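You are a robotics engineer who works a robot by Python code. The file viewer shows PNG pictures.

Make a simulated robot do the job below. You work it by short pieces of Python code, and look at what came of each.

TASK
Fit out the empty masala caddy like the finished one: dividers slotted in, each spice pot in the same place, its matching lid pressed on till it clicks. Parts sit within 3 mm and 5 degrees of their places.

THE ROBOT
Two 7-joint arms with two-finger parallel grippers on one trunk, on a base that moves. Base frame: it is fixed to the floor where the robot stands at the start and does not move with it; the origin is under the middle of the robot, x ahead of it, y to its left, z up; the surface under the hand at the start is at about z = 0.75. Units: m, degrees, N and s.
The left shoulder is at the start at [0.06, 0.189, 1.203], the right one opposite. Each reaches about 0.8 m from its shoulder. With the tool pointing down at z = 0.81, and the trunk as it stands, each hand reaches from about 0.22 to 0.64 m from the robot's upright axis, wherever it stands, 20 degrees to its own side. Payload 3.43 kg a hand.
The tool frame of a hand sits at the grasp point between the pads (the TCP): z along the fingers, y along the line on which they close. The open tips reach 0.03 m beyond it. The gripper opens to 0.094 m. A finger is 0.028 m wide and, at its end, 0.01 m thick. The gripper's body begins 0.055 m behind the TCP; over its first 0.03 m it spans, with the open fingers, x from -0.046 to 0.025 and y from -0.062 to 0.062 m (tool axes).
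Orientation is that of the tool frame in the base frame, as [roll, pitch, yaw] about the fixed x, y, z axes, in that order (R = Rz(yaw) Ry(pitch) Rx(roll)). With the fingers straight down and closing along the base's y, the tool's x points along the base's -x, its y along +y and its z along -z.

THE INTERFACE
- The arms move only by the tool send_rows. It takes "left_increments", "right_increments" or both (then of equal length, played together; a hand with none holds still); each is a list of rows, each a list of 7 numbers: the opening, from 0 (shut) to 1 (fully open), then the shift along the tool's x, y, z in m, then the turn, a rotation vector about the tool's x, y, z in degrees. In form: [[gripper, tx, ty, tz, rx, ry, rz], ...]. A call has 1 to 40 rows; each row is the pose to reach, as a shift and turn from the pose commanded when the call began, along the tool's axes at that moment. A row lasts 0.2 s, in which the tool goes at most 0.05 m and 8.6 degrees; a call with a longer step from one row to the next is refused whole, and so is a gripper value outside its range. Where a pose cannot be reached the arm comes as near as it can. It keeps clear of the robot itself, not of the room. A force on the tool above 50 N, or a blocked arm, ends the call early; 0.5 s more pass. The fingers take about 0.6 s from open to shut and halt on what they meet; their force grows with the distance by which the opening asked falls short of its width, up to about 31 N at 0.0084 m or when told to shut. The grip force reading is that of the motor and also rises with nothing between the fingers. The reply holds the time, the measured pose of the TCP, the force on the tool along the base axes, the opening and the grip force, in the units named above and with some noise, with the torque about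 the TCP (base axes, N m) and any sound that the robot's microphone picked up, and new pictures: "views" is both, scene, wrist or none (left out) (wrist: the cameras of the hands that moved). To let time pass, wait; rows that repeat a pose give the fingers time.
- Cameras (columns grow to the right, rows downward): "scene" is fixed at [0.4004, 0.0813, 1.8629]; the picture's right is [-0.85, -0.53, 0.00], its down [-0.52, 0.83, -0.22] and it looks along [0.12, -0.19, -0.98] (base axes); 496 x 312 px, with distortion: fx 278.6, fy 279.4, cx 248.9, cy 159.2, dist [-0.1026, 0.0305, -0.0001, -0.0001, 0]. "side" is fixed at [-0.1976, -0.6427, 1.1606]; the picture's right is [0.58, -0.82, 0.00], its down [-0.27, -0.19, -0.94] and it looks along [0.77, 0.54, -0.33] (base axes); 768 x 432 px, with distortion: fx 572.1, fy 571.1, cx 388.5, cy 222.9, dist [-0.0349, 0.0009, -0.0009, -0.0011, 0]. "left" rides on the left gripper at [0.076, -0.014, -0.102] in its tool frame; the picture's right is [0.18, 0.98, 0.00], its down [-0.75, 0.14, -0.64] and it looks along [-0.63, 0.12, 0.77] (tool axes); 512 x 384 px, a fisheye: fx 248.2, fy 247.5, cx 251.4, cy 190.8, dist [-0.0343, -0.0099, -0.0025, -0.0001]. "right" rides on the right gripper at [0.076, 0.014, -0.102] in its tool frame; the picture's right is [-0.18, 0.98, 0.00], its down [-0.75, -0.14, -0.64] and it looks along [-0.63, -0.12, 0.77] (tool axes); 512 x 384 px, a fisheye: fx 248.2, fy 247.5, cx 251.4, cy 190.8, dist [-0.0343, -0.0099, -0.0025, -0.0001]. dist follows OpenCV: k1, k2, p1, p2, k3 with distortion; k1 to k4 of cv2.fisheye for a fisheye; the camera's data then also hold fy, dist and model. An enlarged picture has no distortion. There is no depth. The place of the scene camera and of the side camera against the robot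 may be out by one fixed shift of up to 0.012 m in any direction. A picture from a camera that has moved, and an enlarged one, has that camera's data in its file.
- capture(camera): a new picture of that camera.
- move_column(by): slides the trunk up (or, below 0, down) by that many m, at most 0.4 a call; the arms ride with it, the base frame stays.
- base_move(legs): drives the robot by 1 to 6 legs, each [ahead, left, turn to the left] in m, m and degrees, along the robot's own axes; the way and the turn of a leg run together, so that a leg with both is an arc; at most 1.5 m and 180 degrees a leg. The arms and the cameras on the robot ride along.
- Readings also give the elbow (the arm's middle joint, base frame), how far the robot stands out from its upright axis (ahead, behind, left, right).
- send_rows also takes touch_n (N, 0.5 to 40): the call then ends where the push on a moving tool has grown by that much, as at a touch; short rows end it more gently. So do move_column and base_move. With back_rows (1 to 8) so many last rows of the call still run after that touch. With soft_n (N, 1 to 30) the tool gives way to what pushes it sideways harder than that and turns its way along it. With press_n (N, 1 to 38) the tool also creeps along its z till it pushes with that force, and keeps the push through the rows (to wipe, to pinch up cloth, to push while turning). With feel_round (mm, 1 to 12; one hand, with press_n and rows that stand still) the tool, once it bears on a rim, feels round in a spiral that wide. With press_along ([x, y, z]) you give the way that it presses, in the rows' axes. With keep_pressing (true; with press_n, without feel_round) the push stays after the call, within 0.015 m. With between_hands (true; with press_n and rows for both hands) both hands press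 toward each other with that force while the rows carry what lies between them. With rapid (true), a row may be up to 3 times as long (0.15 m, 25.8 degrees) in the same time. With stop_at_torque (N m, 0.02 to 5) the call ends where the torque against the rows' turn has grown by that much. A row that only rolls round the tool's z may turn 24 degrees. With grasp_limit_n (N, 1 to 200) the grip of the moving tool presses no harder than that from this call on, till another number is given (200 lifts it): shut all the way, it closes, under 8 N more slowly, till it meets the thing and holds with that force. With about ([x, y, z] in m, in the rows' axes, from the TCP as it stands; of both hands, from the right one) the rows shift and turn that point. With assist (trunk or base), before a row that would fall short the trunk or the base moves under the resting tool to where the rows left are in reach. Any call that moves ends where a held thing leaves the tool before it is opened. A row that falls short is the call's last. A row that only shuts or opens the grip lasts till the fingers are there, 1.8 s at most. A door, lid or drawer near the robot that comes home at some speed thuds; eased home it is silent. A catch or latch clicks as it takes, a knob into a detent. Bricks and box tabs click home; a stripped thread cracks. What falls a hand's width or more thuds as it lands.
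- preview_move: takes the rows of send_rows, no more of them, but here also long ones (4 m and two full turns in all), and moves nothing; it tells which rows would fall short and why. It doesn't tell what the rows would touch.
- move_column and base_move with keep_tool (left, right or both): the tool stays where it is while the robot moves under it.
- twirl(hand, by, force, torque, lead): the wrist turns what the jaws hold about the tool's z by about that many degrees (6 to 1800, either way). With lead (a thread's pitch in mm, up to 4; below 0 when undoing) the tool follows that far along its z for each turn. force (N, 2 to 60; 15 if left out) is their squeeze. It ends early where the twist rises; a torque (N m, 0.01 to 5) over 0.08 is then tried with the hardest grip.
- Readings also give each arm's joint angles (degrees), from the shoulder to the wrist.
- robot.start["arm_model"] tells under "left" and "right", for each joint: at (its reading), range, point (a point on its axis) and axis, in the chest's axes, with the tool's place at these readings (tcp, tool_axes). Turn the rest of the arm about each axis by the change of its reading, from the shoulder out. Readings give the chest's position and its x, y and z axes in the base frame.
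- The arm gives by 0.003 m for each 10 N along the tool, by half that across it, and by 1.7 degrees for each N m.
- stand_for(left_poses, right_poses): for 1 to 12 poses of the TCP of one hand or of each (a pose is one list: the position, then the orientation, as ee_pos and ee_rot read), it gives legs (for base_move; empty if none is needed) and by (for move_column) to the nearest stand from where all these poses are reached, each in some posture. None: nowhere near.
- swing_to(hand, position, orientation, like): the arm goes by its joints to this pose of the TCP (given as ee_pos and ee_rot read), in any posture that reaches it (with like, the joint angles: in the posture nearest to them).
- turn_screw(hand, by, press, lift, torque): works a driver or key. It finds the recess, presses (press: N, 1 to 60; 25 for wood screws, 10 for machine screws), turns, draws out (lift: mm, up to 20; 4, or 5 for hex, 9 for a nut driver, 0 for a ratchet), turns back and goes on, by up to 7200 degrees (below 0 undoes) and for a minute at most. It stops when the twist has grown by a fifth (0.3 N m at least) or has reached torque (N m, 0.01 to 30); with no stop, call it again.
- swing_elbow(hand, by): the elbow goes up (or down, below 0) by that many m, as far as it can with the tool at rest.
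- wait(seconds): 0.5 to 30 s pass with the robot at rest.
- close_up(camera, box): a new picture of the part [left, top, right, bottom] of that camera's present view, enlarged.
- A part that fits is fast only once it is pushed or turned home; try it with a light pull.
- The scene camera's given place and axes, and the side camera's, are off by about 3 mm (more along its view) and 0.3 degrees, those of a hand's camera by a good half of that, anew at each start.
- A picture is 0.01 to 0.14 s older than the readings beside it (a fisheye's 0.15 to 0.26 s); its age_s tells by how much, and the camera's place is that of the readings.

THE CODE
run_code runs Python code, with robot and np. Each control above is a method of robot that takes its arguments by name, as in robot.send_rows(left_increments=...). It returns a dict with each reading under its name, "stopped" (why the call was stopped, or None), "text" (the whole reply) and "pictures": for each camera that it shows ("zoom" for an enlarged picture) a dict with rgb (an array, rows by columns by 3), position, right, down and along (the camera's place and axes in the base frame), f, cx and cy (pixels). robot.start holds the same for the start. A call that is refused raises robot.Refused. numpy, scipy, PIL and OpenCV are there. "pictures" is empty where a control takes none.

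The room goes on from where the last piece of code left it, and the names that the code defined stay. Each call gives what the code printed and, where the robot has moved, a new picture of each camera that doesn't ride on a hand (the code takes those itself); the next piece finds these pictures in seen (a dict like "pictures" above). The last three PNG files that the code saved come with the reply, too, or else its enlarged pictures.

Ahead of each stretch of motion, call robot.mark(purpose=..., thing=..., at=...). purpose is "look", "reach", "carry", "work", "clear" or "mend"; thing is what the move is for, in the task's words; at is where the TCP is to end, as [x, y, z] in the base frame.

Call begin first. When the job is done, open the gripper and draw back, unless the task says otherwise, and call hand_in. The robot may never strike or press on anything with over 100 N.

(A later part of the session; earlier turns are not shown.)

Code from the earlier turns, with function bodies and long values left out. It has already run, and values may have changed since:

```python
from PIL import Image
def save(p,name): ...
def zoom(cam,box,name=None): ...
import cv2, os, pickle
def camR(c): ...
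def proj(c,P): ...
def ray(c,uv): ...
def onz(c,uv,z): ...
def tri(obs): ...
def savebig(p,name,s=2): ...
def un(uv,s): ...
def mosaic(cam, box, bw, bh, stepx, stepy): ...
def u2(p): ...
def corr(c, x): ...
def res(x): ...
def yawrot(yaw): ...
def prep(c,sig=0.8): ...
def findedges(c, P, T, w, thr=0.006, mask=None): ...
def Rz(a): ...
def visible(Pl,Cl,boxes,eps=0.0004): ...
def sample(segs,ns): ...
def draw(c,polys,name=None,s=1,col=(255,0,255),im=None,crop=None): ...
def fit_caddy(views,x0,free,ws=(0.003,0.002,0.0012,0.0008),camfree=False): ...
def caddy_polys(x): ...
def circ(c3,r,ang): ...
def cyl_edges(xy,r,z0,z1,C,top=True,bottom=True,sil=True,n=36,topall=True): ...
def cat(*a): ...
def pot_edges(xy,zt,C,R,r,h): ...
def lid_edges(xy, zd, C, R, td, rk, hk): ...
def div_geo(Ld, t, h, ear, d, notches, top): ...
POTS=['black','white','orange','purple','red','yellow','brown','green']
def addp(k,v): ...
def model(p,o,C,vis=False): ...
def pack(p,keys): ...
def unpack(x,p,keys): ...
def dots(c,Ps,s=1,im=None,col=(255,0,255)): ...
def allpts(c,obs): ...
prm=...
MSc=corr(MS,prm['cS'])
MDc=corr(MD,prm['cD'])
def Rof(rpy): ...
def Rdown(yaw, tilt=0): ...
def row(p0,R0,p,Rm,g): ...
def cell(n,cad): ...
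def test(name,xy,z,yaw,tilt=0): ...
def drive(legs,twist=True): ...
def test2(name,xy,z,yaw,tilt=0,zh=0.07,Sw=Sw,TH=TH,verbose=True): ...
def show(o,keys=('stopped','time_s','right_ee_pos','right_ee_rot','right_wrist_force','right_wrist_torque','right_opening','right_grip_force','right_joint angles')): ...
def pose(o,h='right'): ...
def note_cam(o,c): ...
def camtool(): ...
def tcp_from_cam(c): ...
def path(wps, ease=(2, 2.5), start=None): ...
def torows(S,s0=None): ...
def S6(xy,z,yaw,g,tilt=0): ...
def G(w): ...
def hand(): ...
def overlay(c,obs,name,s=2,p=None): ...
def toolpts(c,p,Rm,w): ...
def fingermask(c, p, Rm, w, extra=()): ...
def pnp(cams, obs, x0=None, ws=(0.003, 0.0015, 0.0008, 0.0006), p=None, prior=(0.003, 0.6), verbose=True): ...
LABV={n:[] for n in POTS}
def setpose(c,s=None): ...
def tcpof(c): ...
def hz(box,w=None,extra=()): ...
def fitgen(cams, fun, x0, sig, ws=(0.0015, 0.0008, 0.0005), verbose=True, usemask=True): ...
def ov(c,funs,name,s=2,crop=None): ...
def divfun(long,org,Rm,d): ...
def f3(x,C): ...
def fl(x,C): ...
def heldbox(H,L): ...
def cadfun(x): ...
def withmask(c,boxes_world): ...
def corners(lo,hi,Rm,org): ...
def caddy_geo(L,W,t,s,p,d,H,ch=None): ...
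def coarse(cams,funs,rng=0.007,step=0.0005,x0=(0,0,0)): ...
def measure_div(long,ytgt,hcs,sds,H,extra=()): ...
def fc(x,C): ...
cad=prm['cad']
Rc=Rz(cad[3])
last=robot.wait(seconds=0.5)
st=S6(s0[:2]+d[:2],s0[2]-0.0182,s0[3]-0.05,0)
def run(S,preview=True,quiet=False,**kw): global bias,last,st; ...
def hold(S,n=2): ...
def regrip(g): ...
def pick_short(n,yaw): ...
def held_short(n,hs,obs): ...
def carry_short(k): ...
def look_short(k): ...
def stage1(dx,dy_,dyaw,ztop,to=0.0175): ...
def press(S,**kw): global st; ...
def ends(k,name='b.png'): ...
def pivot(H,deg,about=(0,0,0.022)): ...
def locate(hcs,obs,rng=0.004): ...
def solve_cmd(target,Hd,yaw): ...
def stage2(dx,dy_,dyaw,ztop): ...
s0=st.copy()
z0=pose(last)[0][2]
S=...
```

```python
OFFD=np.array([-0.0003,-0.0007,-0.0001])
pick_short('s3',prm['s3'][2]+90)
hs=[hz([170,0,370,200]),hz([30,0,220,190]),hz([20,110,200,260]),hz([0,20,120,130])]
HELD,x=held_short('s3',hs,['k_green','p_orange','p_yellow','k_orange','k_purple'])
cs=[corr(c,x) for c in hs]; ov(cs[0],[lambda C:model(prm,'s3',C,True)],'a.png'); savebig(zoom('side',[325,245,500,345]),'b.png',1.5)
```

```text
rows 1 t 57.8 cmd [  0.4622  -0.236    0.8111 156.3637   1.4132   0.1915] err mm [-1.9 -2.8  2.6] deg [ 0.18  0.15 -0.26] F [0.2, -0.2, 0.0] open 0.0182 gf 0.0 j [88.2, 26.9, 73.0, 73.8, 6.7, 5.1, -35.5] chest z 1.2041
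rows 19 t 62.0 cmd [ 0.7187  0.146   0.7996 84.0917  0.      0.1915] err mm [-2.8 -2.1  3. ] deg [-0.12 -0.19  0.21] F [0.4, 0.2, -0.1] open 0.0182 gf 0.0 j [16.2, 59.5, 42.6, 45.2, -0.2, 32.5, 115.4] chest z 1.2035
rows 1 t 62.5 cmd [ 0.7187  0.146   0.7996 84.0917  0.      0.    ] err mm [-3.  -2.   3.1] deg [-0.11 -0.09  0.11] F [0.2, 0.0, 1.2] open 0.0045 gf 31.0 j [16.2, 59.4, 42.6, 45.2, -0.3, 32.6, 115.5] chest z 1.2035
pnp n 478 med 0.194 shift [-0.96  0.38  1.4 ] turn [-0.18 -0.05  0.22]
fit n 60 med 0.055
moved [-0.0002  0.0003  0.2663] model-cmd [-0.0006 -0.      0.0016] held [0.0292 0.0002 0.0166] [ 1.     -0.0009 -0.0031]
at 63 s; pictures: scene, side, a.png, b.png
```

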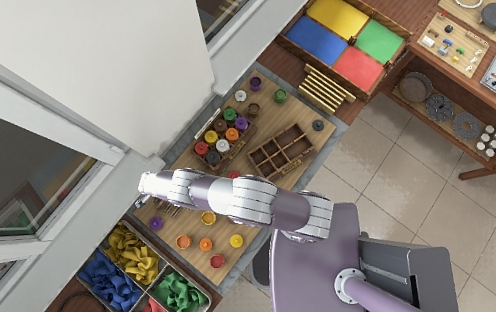

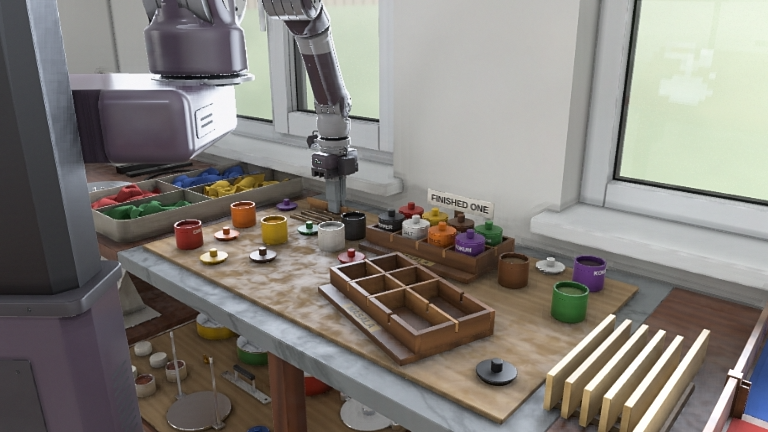

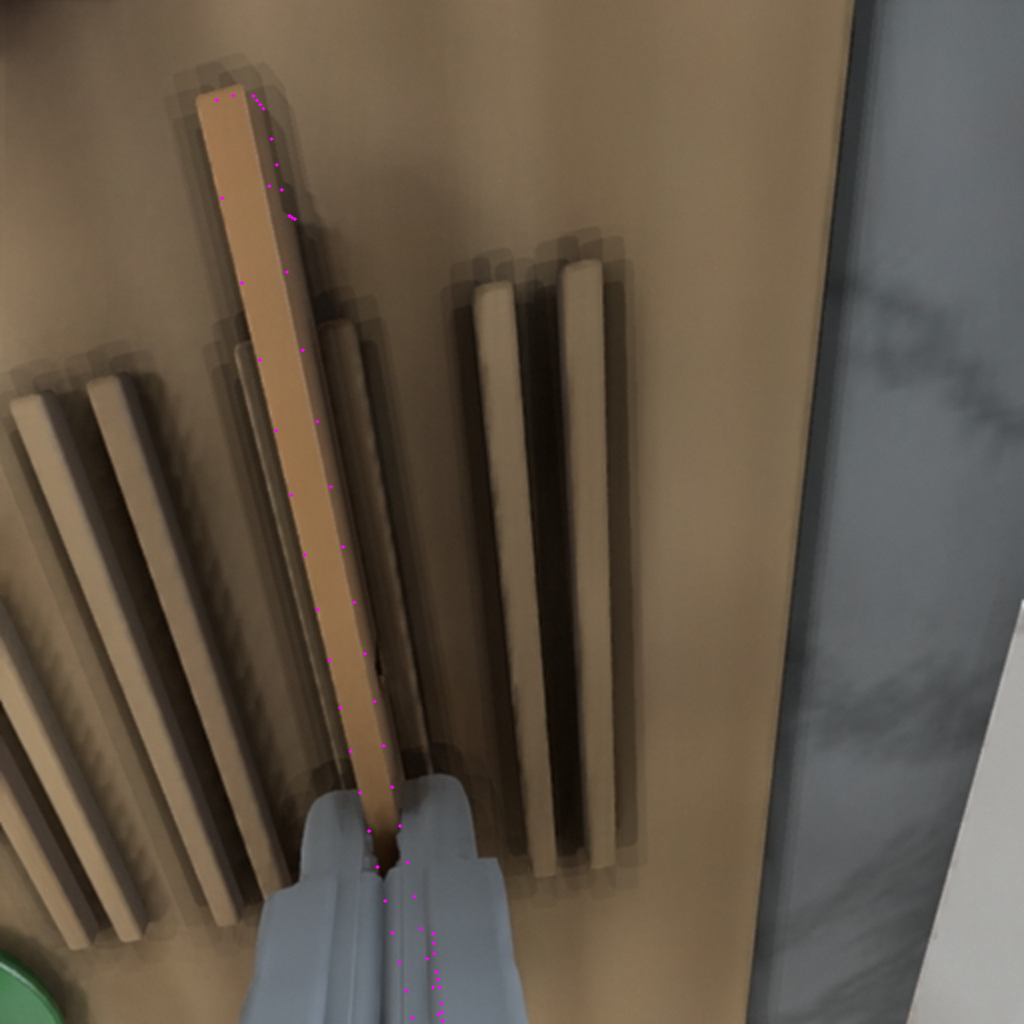

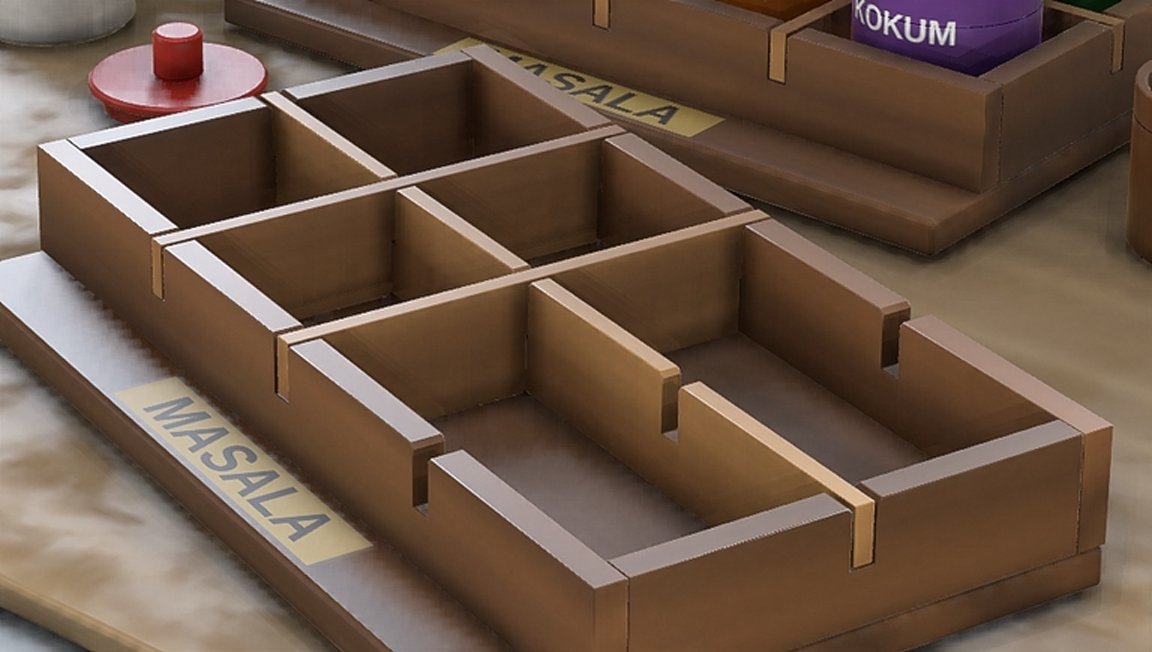

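```python
OFFC=np.array([-0.0014,-0.0022,0.002])
def carry_short(k,tilt=0):
    yaw=cad[3]+180; tgt=cad[:3]+Rc@[0,k*0.05905,0]-Rdown(yaw,tilt)@HELD[0]-OFFC
    robot.mark(purpose='carry',thing='short divider',at=[float(v) for v in tgt])
    dv=tgt[:2]-st[:2]
    S=path([(S6(st[:2],0.825,st[3],0),0.018,0.008),(S6(st[:2]+dv*0.015,0.888,st[3],0),0.035,0.03),(S6(tgt[:2]-dv*0.02,0.88,yaw,0,tilt),0.045,0.025),(S6(tgt[:2],tgt[2]+0.033,yaw,0,tilt),0.014,0)])
    run(hold(S,3))
carry_short(-1,-1.6); o,dy,cs=look_short(-1)
```

```text
rows 22 t 67.0 cmd [  0.4393  -0.2903   0.8435 156.0937  -1.6      0.    ] err mm [-1.6 -4.1  2.9] deg [-0.21 -0.23  0.01] F [0.2, -0.2, -0.6] open 0.0039 gf 31.2 j [96.2, 25.7, 65.5, 74.3, -3.5, 15.5, -33.3] chest z 1.2003
pnp n 424 med 0.103 shift [-1.79 -2.38  2.02] turn [-0.31 -0.16  0.01]
tcp model-cmd mm [-1.49 -2.92  2.42] [-0.31 -0.16  0.01]
as gripped offset in caddy mm [ 0.28 -0.77 33.28] yaw 0.06 slope -1.50 up [1.5  0.29]
fit n 93 med 0.054
hand offset in caddy mm [ 0.2  -0.74 33.54] yaw 0.04 slope -1.31 up [1.31 0.16]
fit n 109 med 0.088
fixed offset in caddy mm [ 0.33 -0.72 33.13] yaw 0.00 slope -1.64 up [1.64 0.45]
fit n 203 med 0.086
both offset in caddy mm [ 0.26 -0.77 33.17] yaw -0.01 slope -1.62 up [1.62 0.35]
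at 67 s; pictures: scene, side, a.png, b.png, c.png
```

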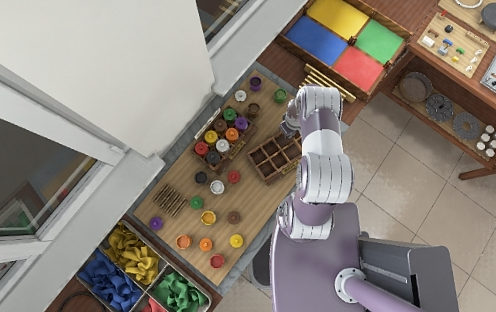

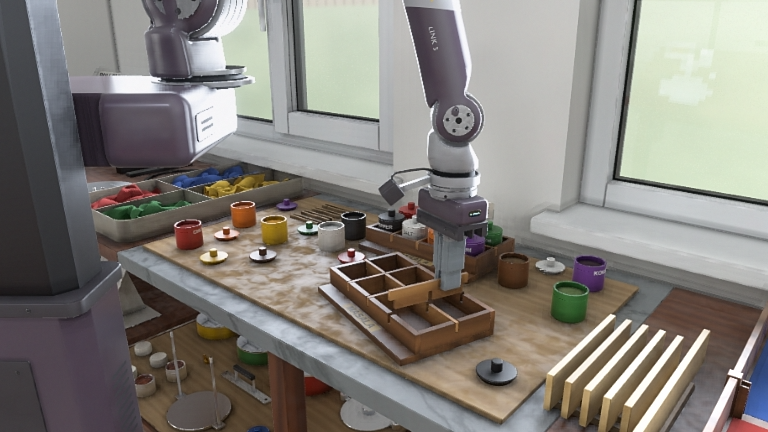

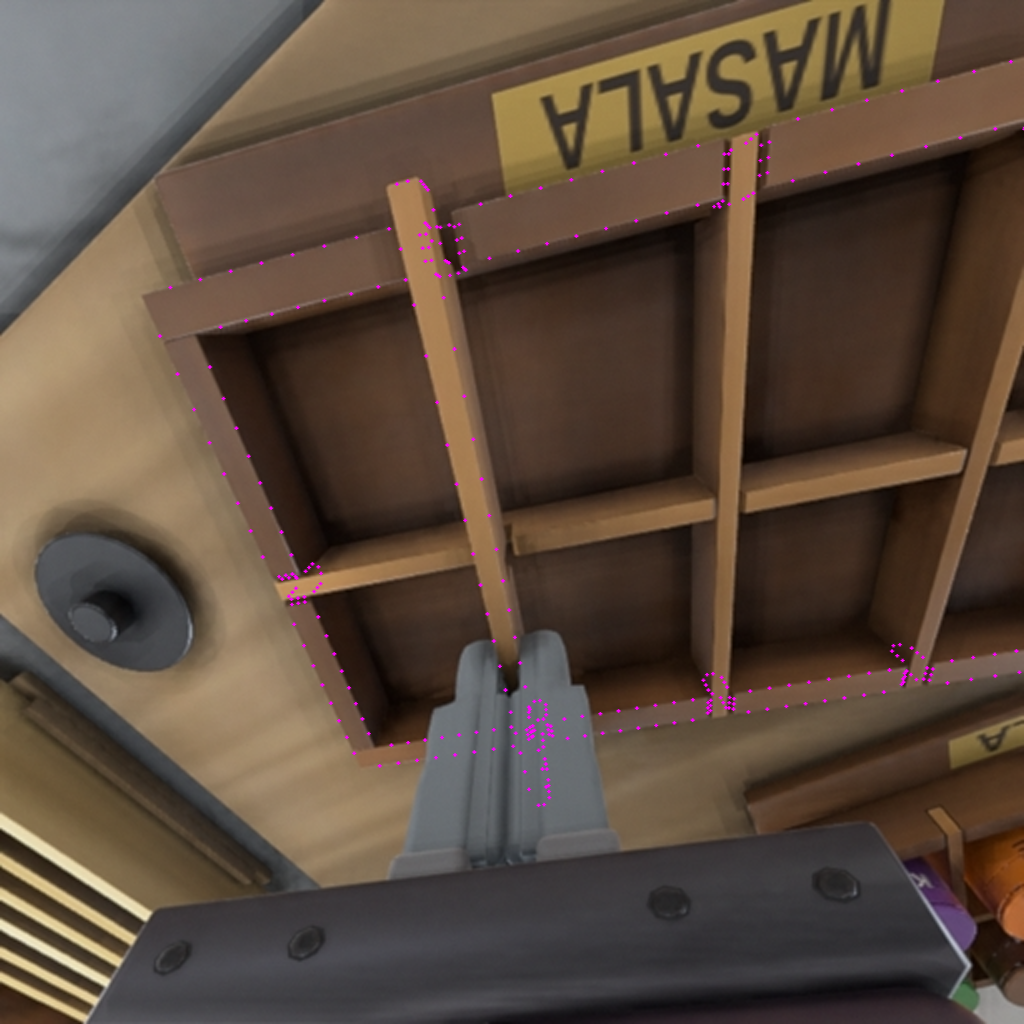

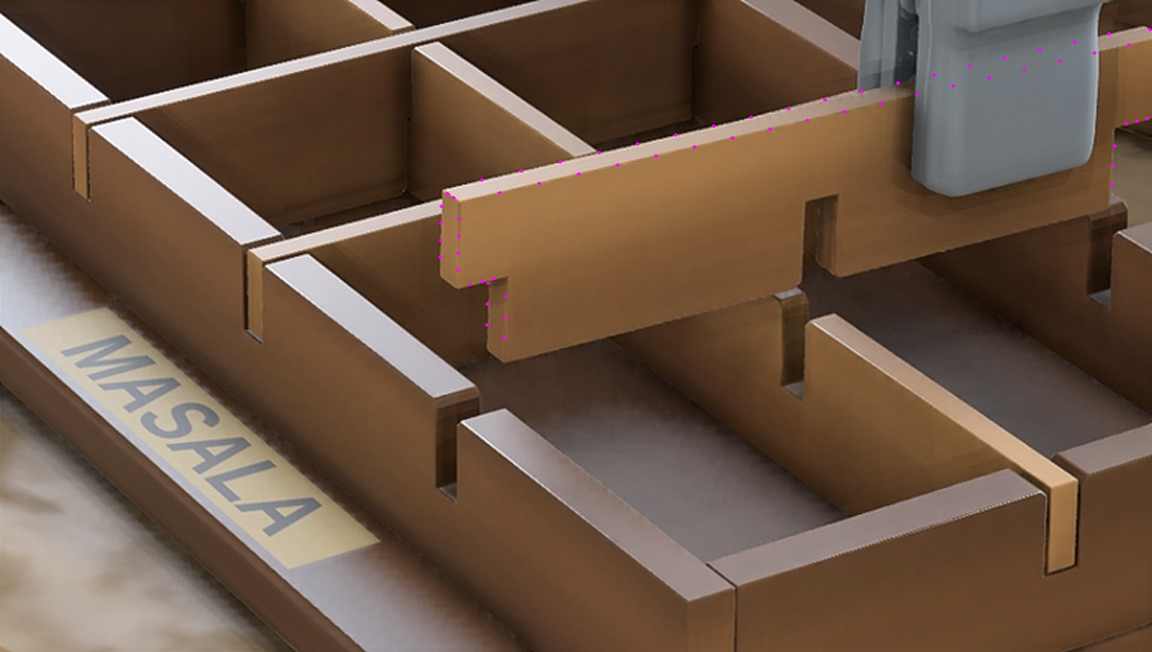

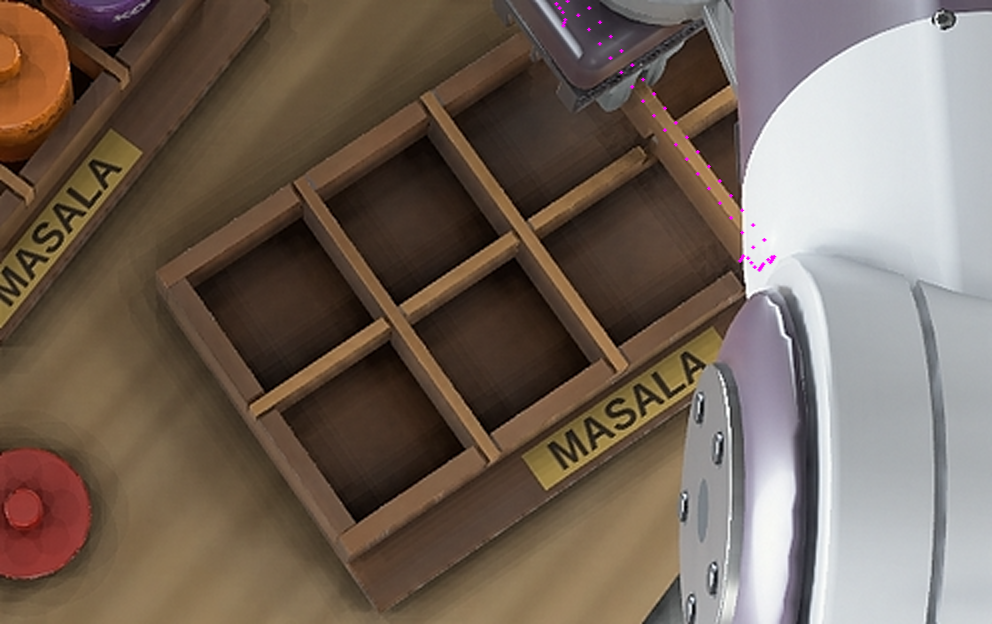

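```python
robot.mark(purpose='work',thing='short divider',at=[float(st[0]),float(st[1]),float(st[2]-0.033)])
s0=st.copy(); hb=HELD[0]+[0,0,0.027]; b0=s0[:3]+Rdown(s0[3],s0[4])@hb; z0=pose(last)[0][2]
def pt(x,y,ztop,tilt):
    p=b0+Rc@[x*1e-3,y*1e-3,(ztop-33.2)*1e-3]-Rdown(s0[3],tilt)@hb; return S6(p[:2],p[2],s0[3],0,tilt)
S=[pt(*a) for a in[(-.2,.5,32,-1.6),(-.3,.8,28.5,-1.6),(-.3,.8,24,-1.6),(-.3,.8,19.5,-1.6),(-.3,.8,16,-1.6),(-.3,.8,14,-1.6),(-.1,.8,13.5,-1.6),(.7,.8,13.4,-1.6),(1.2,.8,13.2,-1.6),(1.2,.8,12.2,-1.6),(1.1,.8,10.3,-1.4),(.9,.8,7.5,-.9),(.8,.8,4.5,-.4),(.8,.8,1.8,0),(.8,.8,-.5,0),(.8,.8,-2.5,0)]]
run(S,touch_n=5); print('down',z0-pose(last)[0][2]); savebig(zoom('side',[365,265,500,341]),'a.png',1.5)
```

```text
rows 16 t 69.9 cmd [  0.4407  -0.2901   0.823  156.0937  -1.6      0.    ] err mm [-1.5 -4.   2.9] deg [-0.14  0.17  0.11] F [0.1, -0.2, 0.1] open 0.0039 gf 30.7 j [95.9, 30.2, 65.7, 71.3, -4.7, 14.2, -31.7] chest z 1.2003
  >> ["stopped in row 12 (right hand): the force on the tool changed by as much as was asked; the commanded pose now lies on the row's line, as far along as the tool got"]
down 0.020500000000000074
at 70 s; pictures: scene, side, a.png
```

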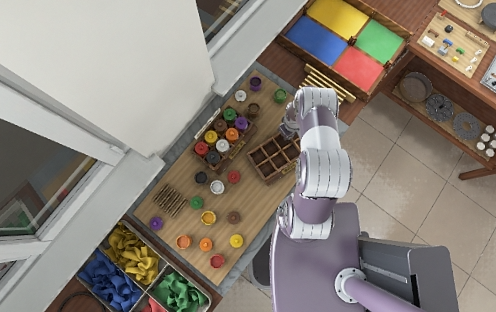

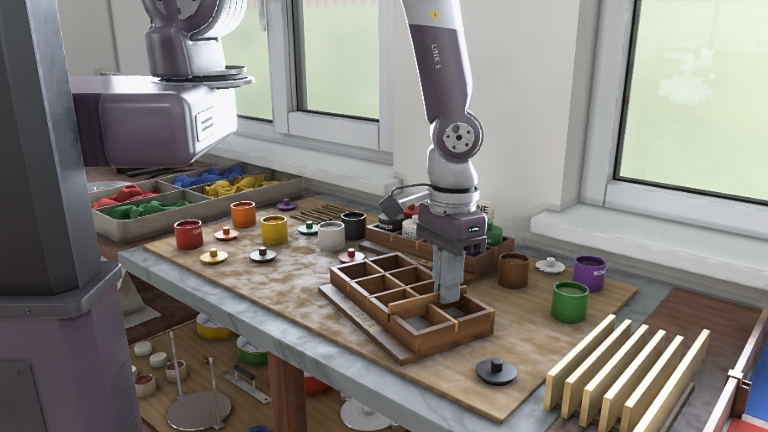

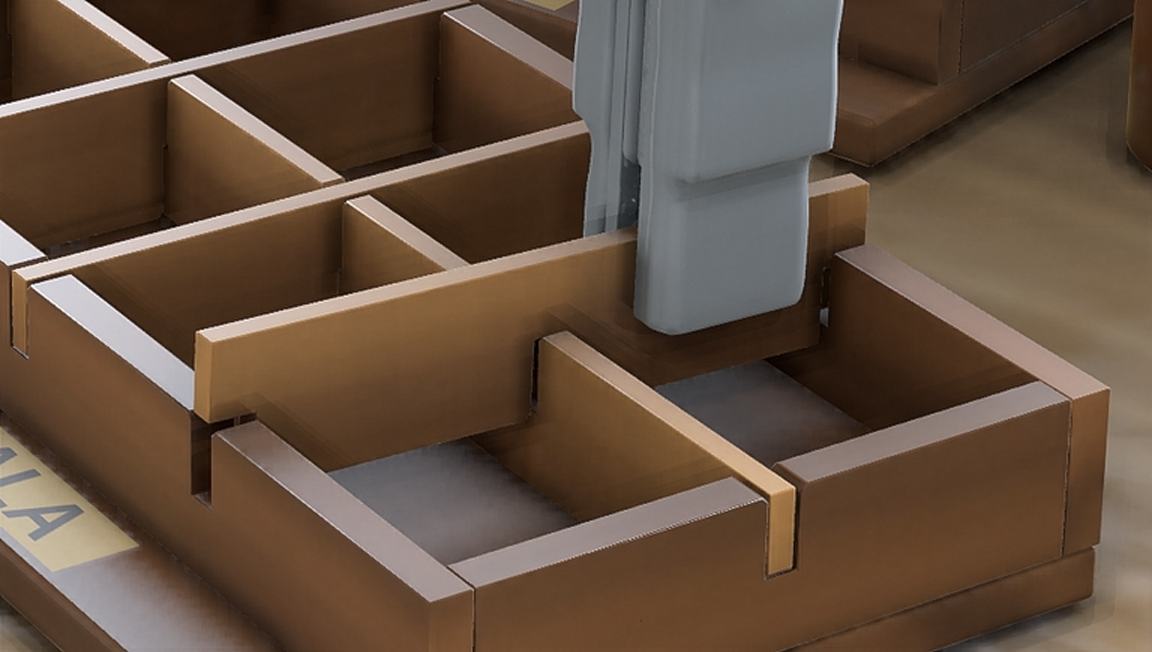

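```python
o,dy,cs=look_short(-1); ends(-1)
```

```text
pnp n 317 med 0.103 shift [-1.44 -1.57  1.71] turn [-0.3   0.19 -0.05]
tcp model-cmd mm [-1.83 -2.17  1.74] [-0.3   0.19 -0.05]
as gripped offset in caddy mm [ 0.78  0.58 12.24] yaw -0.01 slope -1.83 up [1.83 0.42]
fit n 92 med 0.044
hand offset in caddy mm [ 0.71  0.59 12.51] yaw 0.00 slope -1.62 up [1.62 0.33]
fit n 101 med 0.074
fixed offset in caddy mm [ 0.51  0.48 12.14] yaw 0.11 slope -1.95 up [1.95 0.55]
fit n 192 med 0.06
both offset in caddy mm [ 0.66  0.54 12.12] yaw 0.00 slope -1.86 up [1.86 0.43]
at 70 s; pictures: a.png, c.png, b.png
```

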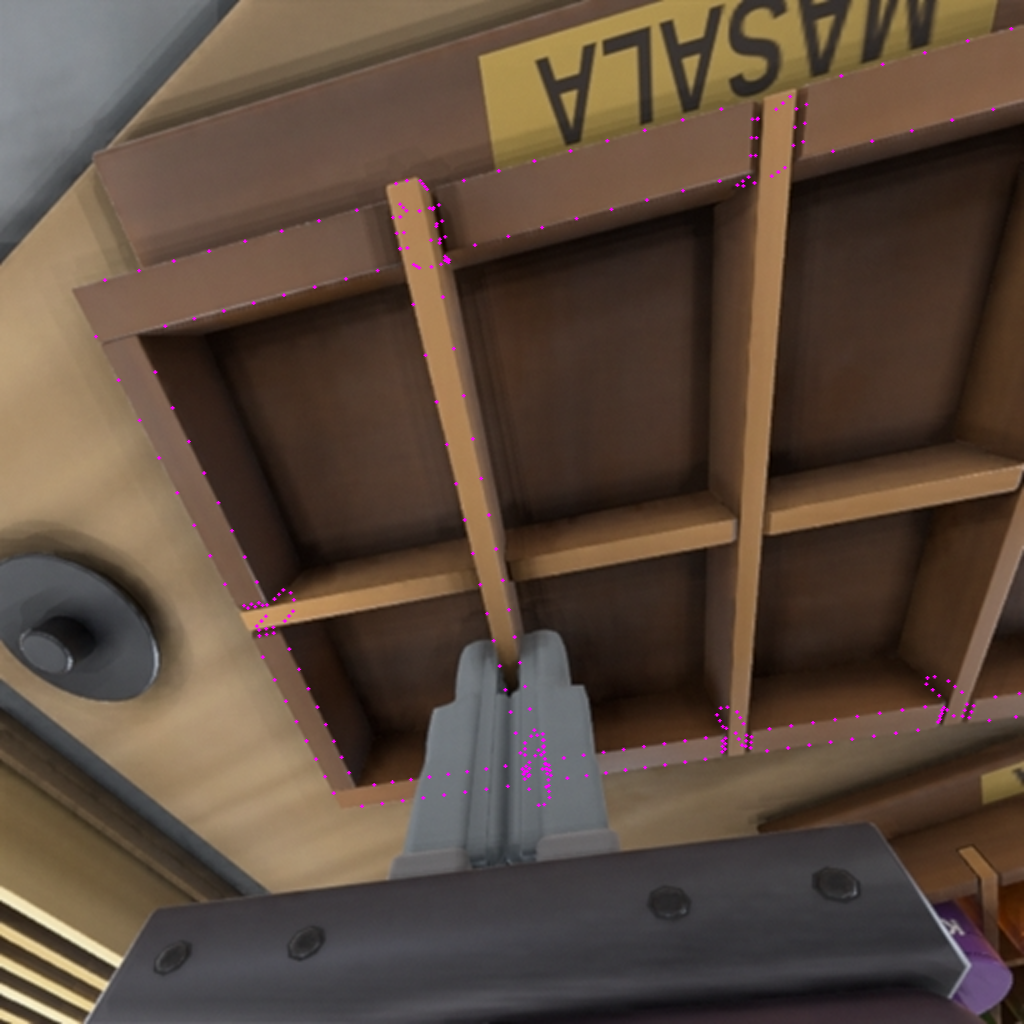

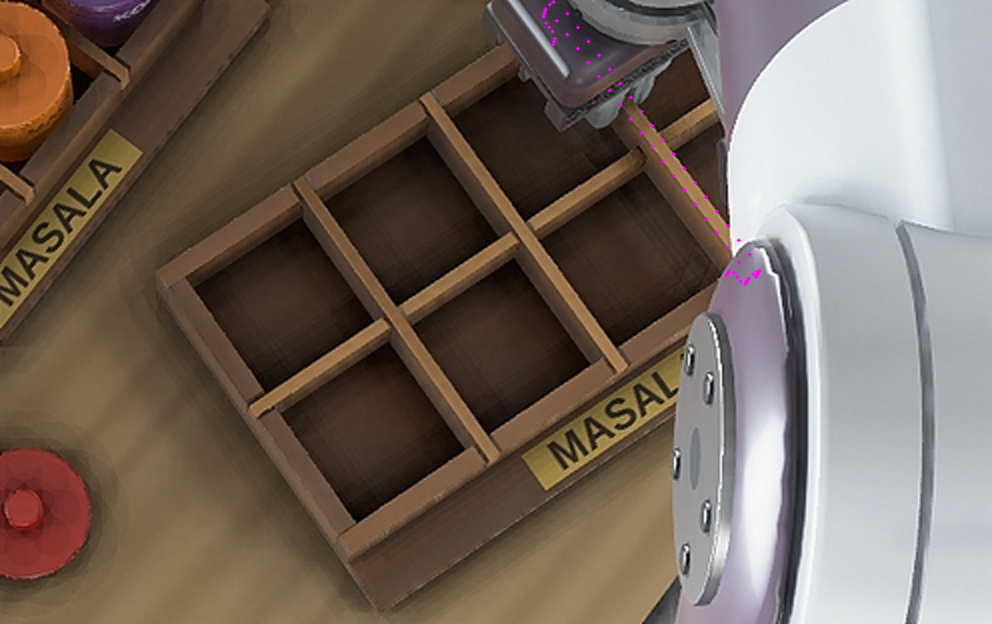

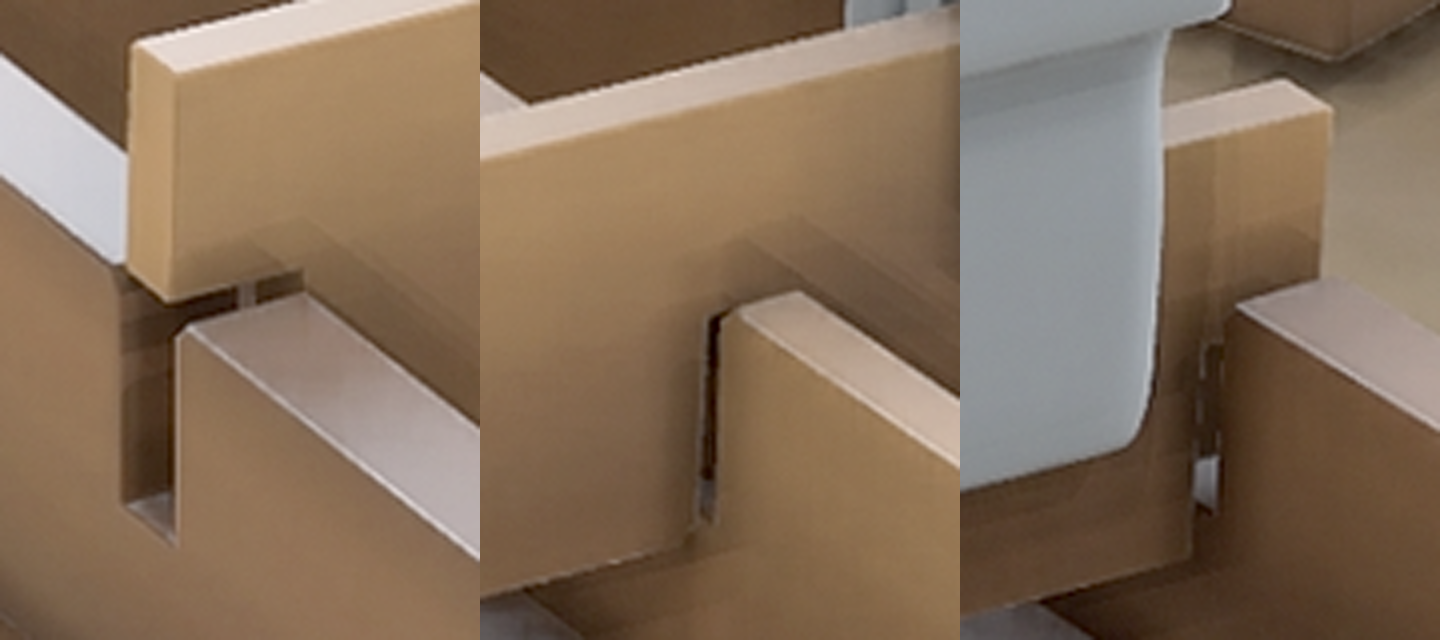

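```python
s0=st.copy(); b0=s0[:3]+Rdown(s0[3],s0[4])@hb; z0=pose(last)[0][2]
def pt(x,y,ztop,tilt):
    p=b0+Rc@[x*1e-3,y*1e-3,(ztop-12.1)*1e-3]-Rdown(s0[3],tilt)@hb; return S6(p[:2],p[2],s0[3],0,tilt)
S=[pt(*a) for a in[(.7,-.2,12.4,-1.6),(1.3,-.4,12.4,-1.6),(1.5,-.4,11.9,-1.6),(1.5,-.4,10.7,-1.6),(1.3,-.4,8.7,-1.2),(1.0,-.4,6,-.7),(.8,-.4,3.2,-.2),(.8,-.4,.8,.1),(.8,-.4,-1.2,.1),(.8,-.4,-2.8,.1)]]
run(S,touch_n=5); print('down',z0-pose(last)[0][2]); savebig(zoom('side',[365,265,500,341]),'a.png',1.5)
```

```text
rows 10 t 72.5 cmd [  0.4401  -0.2903   0.8115 156.0937   0.1      0.    ] err mm [-1.2 -3.2  2.9] deg [-0.13 -0.05  0.21] F [-0.7, -0.3, -0.2] open 0.0039 gf 31.1 j [96.6, 31.9, 66.2, 70.7, 0.2, 11.0, -37.5] chest z 1.2002
  >> ["stopped in row 10 (right hand): the force on the tool changed by as much as was asked; the commanded pose now lies on the row's line, as far along as the tool got"]
down 0.011499999999999955
at 72 s; pictures: scene, side, a.png
```

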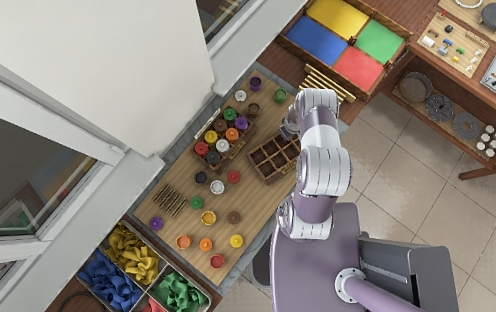

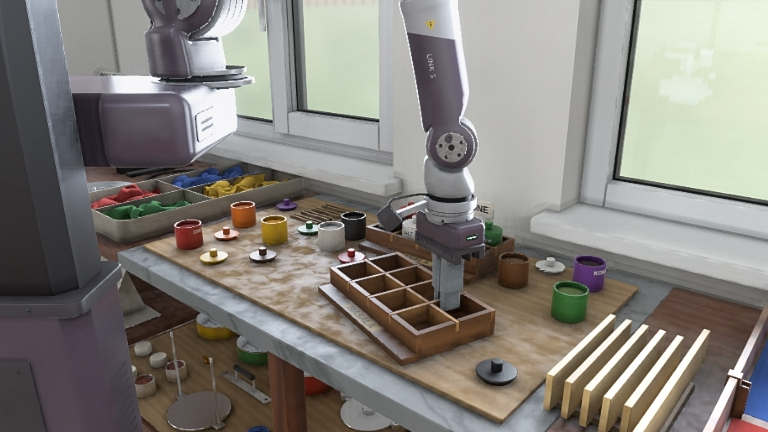

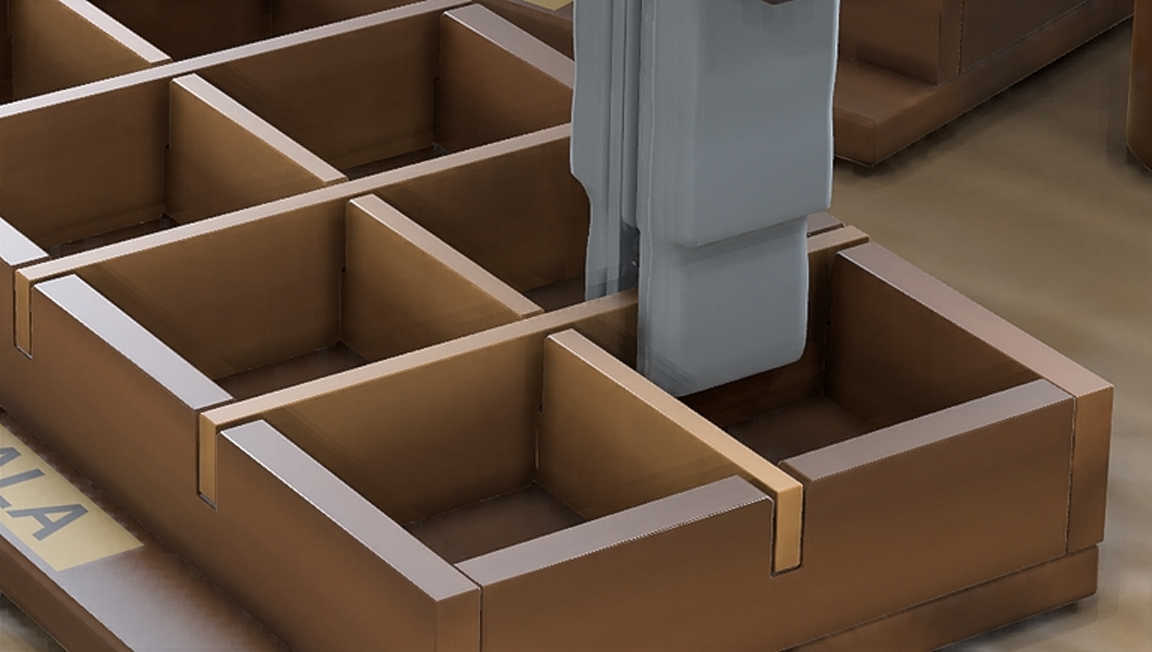

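```python
# finished caddy
a=onz(MSc,(430,553),cad[2]); b=onz(MSc,(812,382),cad[2]); fin=cad.copy(); fin[:2]=((a+b)/2)[:2]; fin[3]=-6
x=fitgen([MSc,MDc],lambda x,C:cadfun(np.r_[x,cad[4:]])(C),fin[:4],[.003,.003,.0005,1],ws=(0.003,0.0015,0.0007)); fin[:4]=x; print('finished',x)
def ffin(x,C):
    out=[lid_edges(cell(n,fin)+x[:2],x[2],C,*prm['lid']) for n in POTS]; P,T=cat(*out); return P,T,np.ones(len(P),bool)
xf=fitgen([MSc,MDc],ffin,[0,0,0.8145],[.002,.002,.003],ws=(0.003,0.0015,0.0007)); print('lids of finished',xf,'above wall',xf[2]-fin[2])
ov(MDc,[lambda C:ffin(xf,C),cadfun(fin)],'b.png',1,crop=(1150,60,2200,700))
def unroll(c,xy,zt,z0=-0.018,z1=-0.002,ppd=4):
    ang=np.radians(np.arange(0,360,1/ppd)); zs=np.linspace(z1,z0,int((z1-z0)/0.0249*57.3*ppd))
    A,Z=np.meshgrid(ang,zs); P=np.c_[xy[0]+0.025*np.cos(A.ravel()),xy[1]+0.025*np.sin(A.ravel()),zt+Z.ravel()]
    uv=proj(c,P); n=np.c_[np.cos(A.ravel()),np.sin(A.ravel()),0*A.ravel()]; H,W=c['rgb'].shape[:2]
    ok=(((c['position']-P)*n).sum(1)>0.002)&(uv[:,0]>0)&(uv[:,0]<W-1)&(uv[:,1]>0)&(uv[:,1]<H-1)&((P-c['position'])@c['along']>0)
    im=cv2.remap(c['rgb'],uv[:,0].reshape(A.shape).astype(np.float32),uv[:,1].reshape(A.shape).astype(np.float32),cv2.INTER_CUBIC)
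    im[~ok.reshape(A.shape)]=0
    return (255*(im/255)**0.7).astype(np.uint8)
def sheet(items,name,ppd=4):
    rows=[]
    for lab,im in items:
        im=im.copy(); 
        for a in range(0,360,10): cv2.line(im,(a*ppd,im.shape[0]-(12 if a%30 else 22)),(a*ppd,im.shape[0]),(0,255,255),1)
        for a in range(0,360,30): cv2.putText(im,str(a),(a*ppd+3,im.shape[0]-12),0,0.45,(0,255,255),1)
        cv2.putText(im,lab,(3,14),0,0.5,(255,255,255),1); rows.append(im)
    Image.fromarray(np.vstack(rows)).save(name)
zf_=xf[2]-0.003
sheet([('fin '+n,unroll(MDc,cell(n,fin)+xf[:2],zf_)) for n in POTS],'a.png')
sheet([('red side',unroll(MDc,prm['p_red'],prm['zt'][0])),('red hand',unroll(LABV['red'][2],prm['p_red'],prm['zt'][0])),('purple',unroll(MDc,prm['p_purple'],prm['zt'][0])),('orange',unroll(LABV['orange'][2],prm['p_orange'],prm['zt'][0])),('yellow',unroll(LABV['yellow'][2],prm['p_yellow'],prm['zt'][0])),('black',unroll(LABV['black'][2],prm['p_black'],prm['zt'][0])),('brown',unroll(MSc,prm['p_brown'],prm['zt'][0])),('green',unroll(MSc,prm['p_green'],prm['zt'][0]))],'c.png')
```

```text
fit n 640 med 0.156
finished [ 0.6646 -0.1464  0.7967 -5.819 ]
fit n 870 med 0.178
lids of finished [-0.0001 -0.0001  0.8165] above wall 0.019791848282266766
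at 72 s; pictures: b.png, a.png, c.png
```

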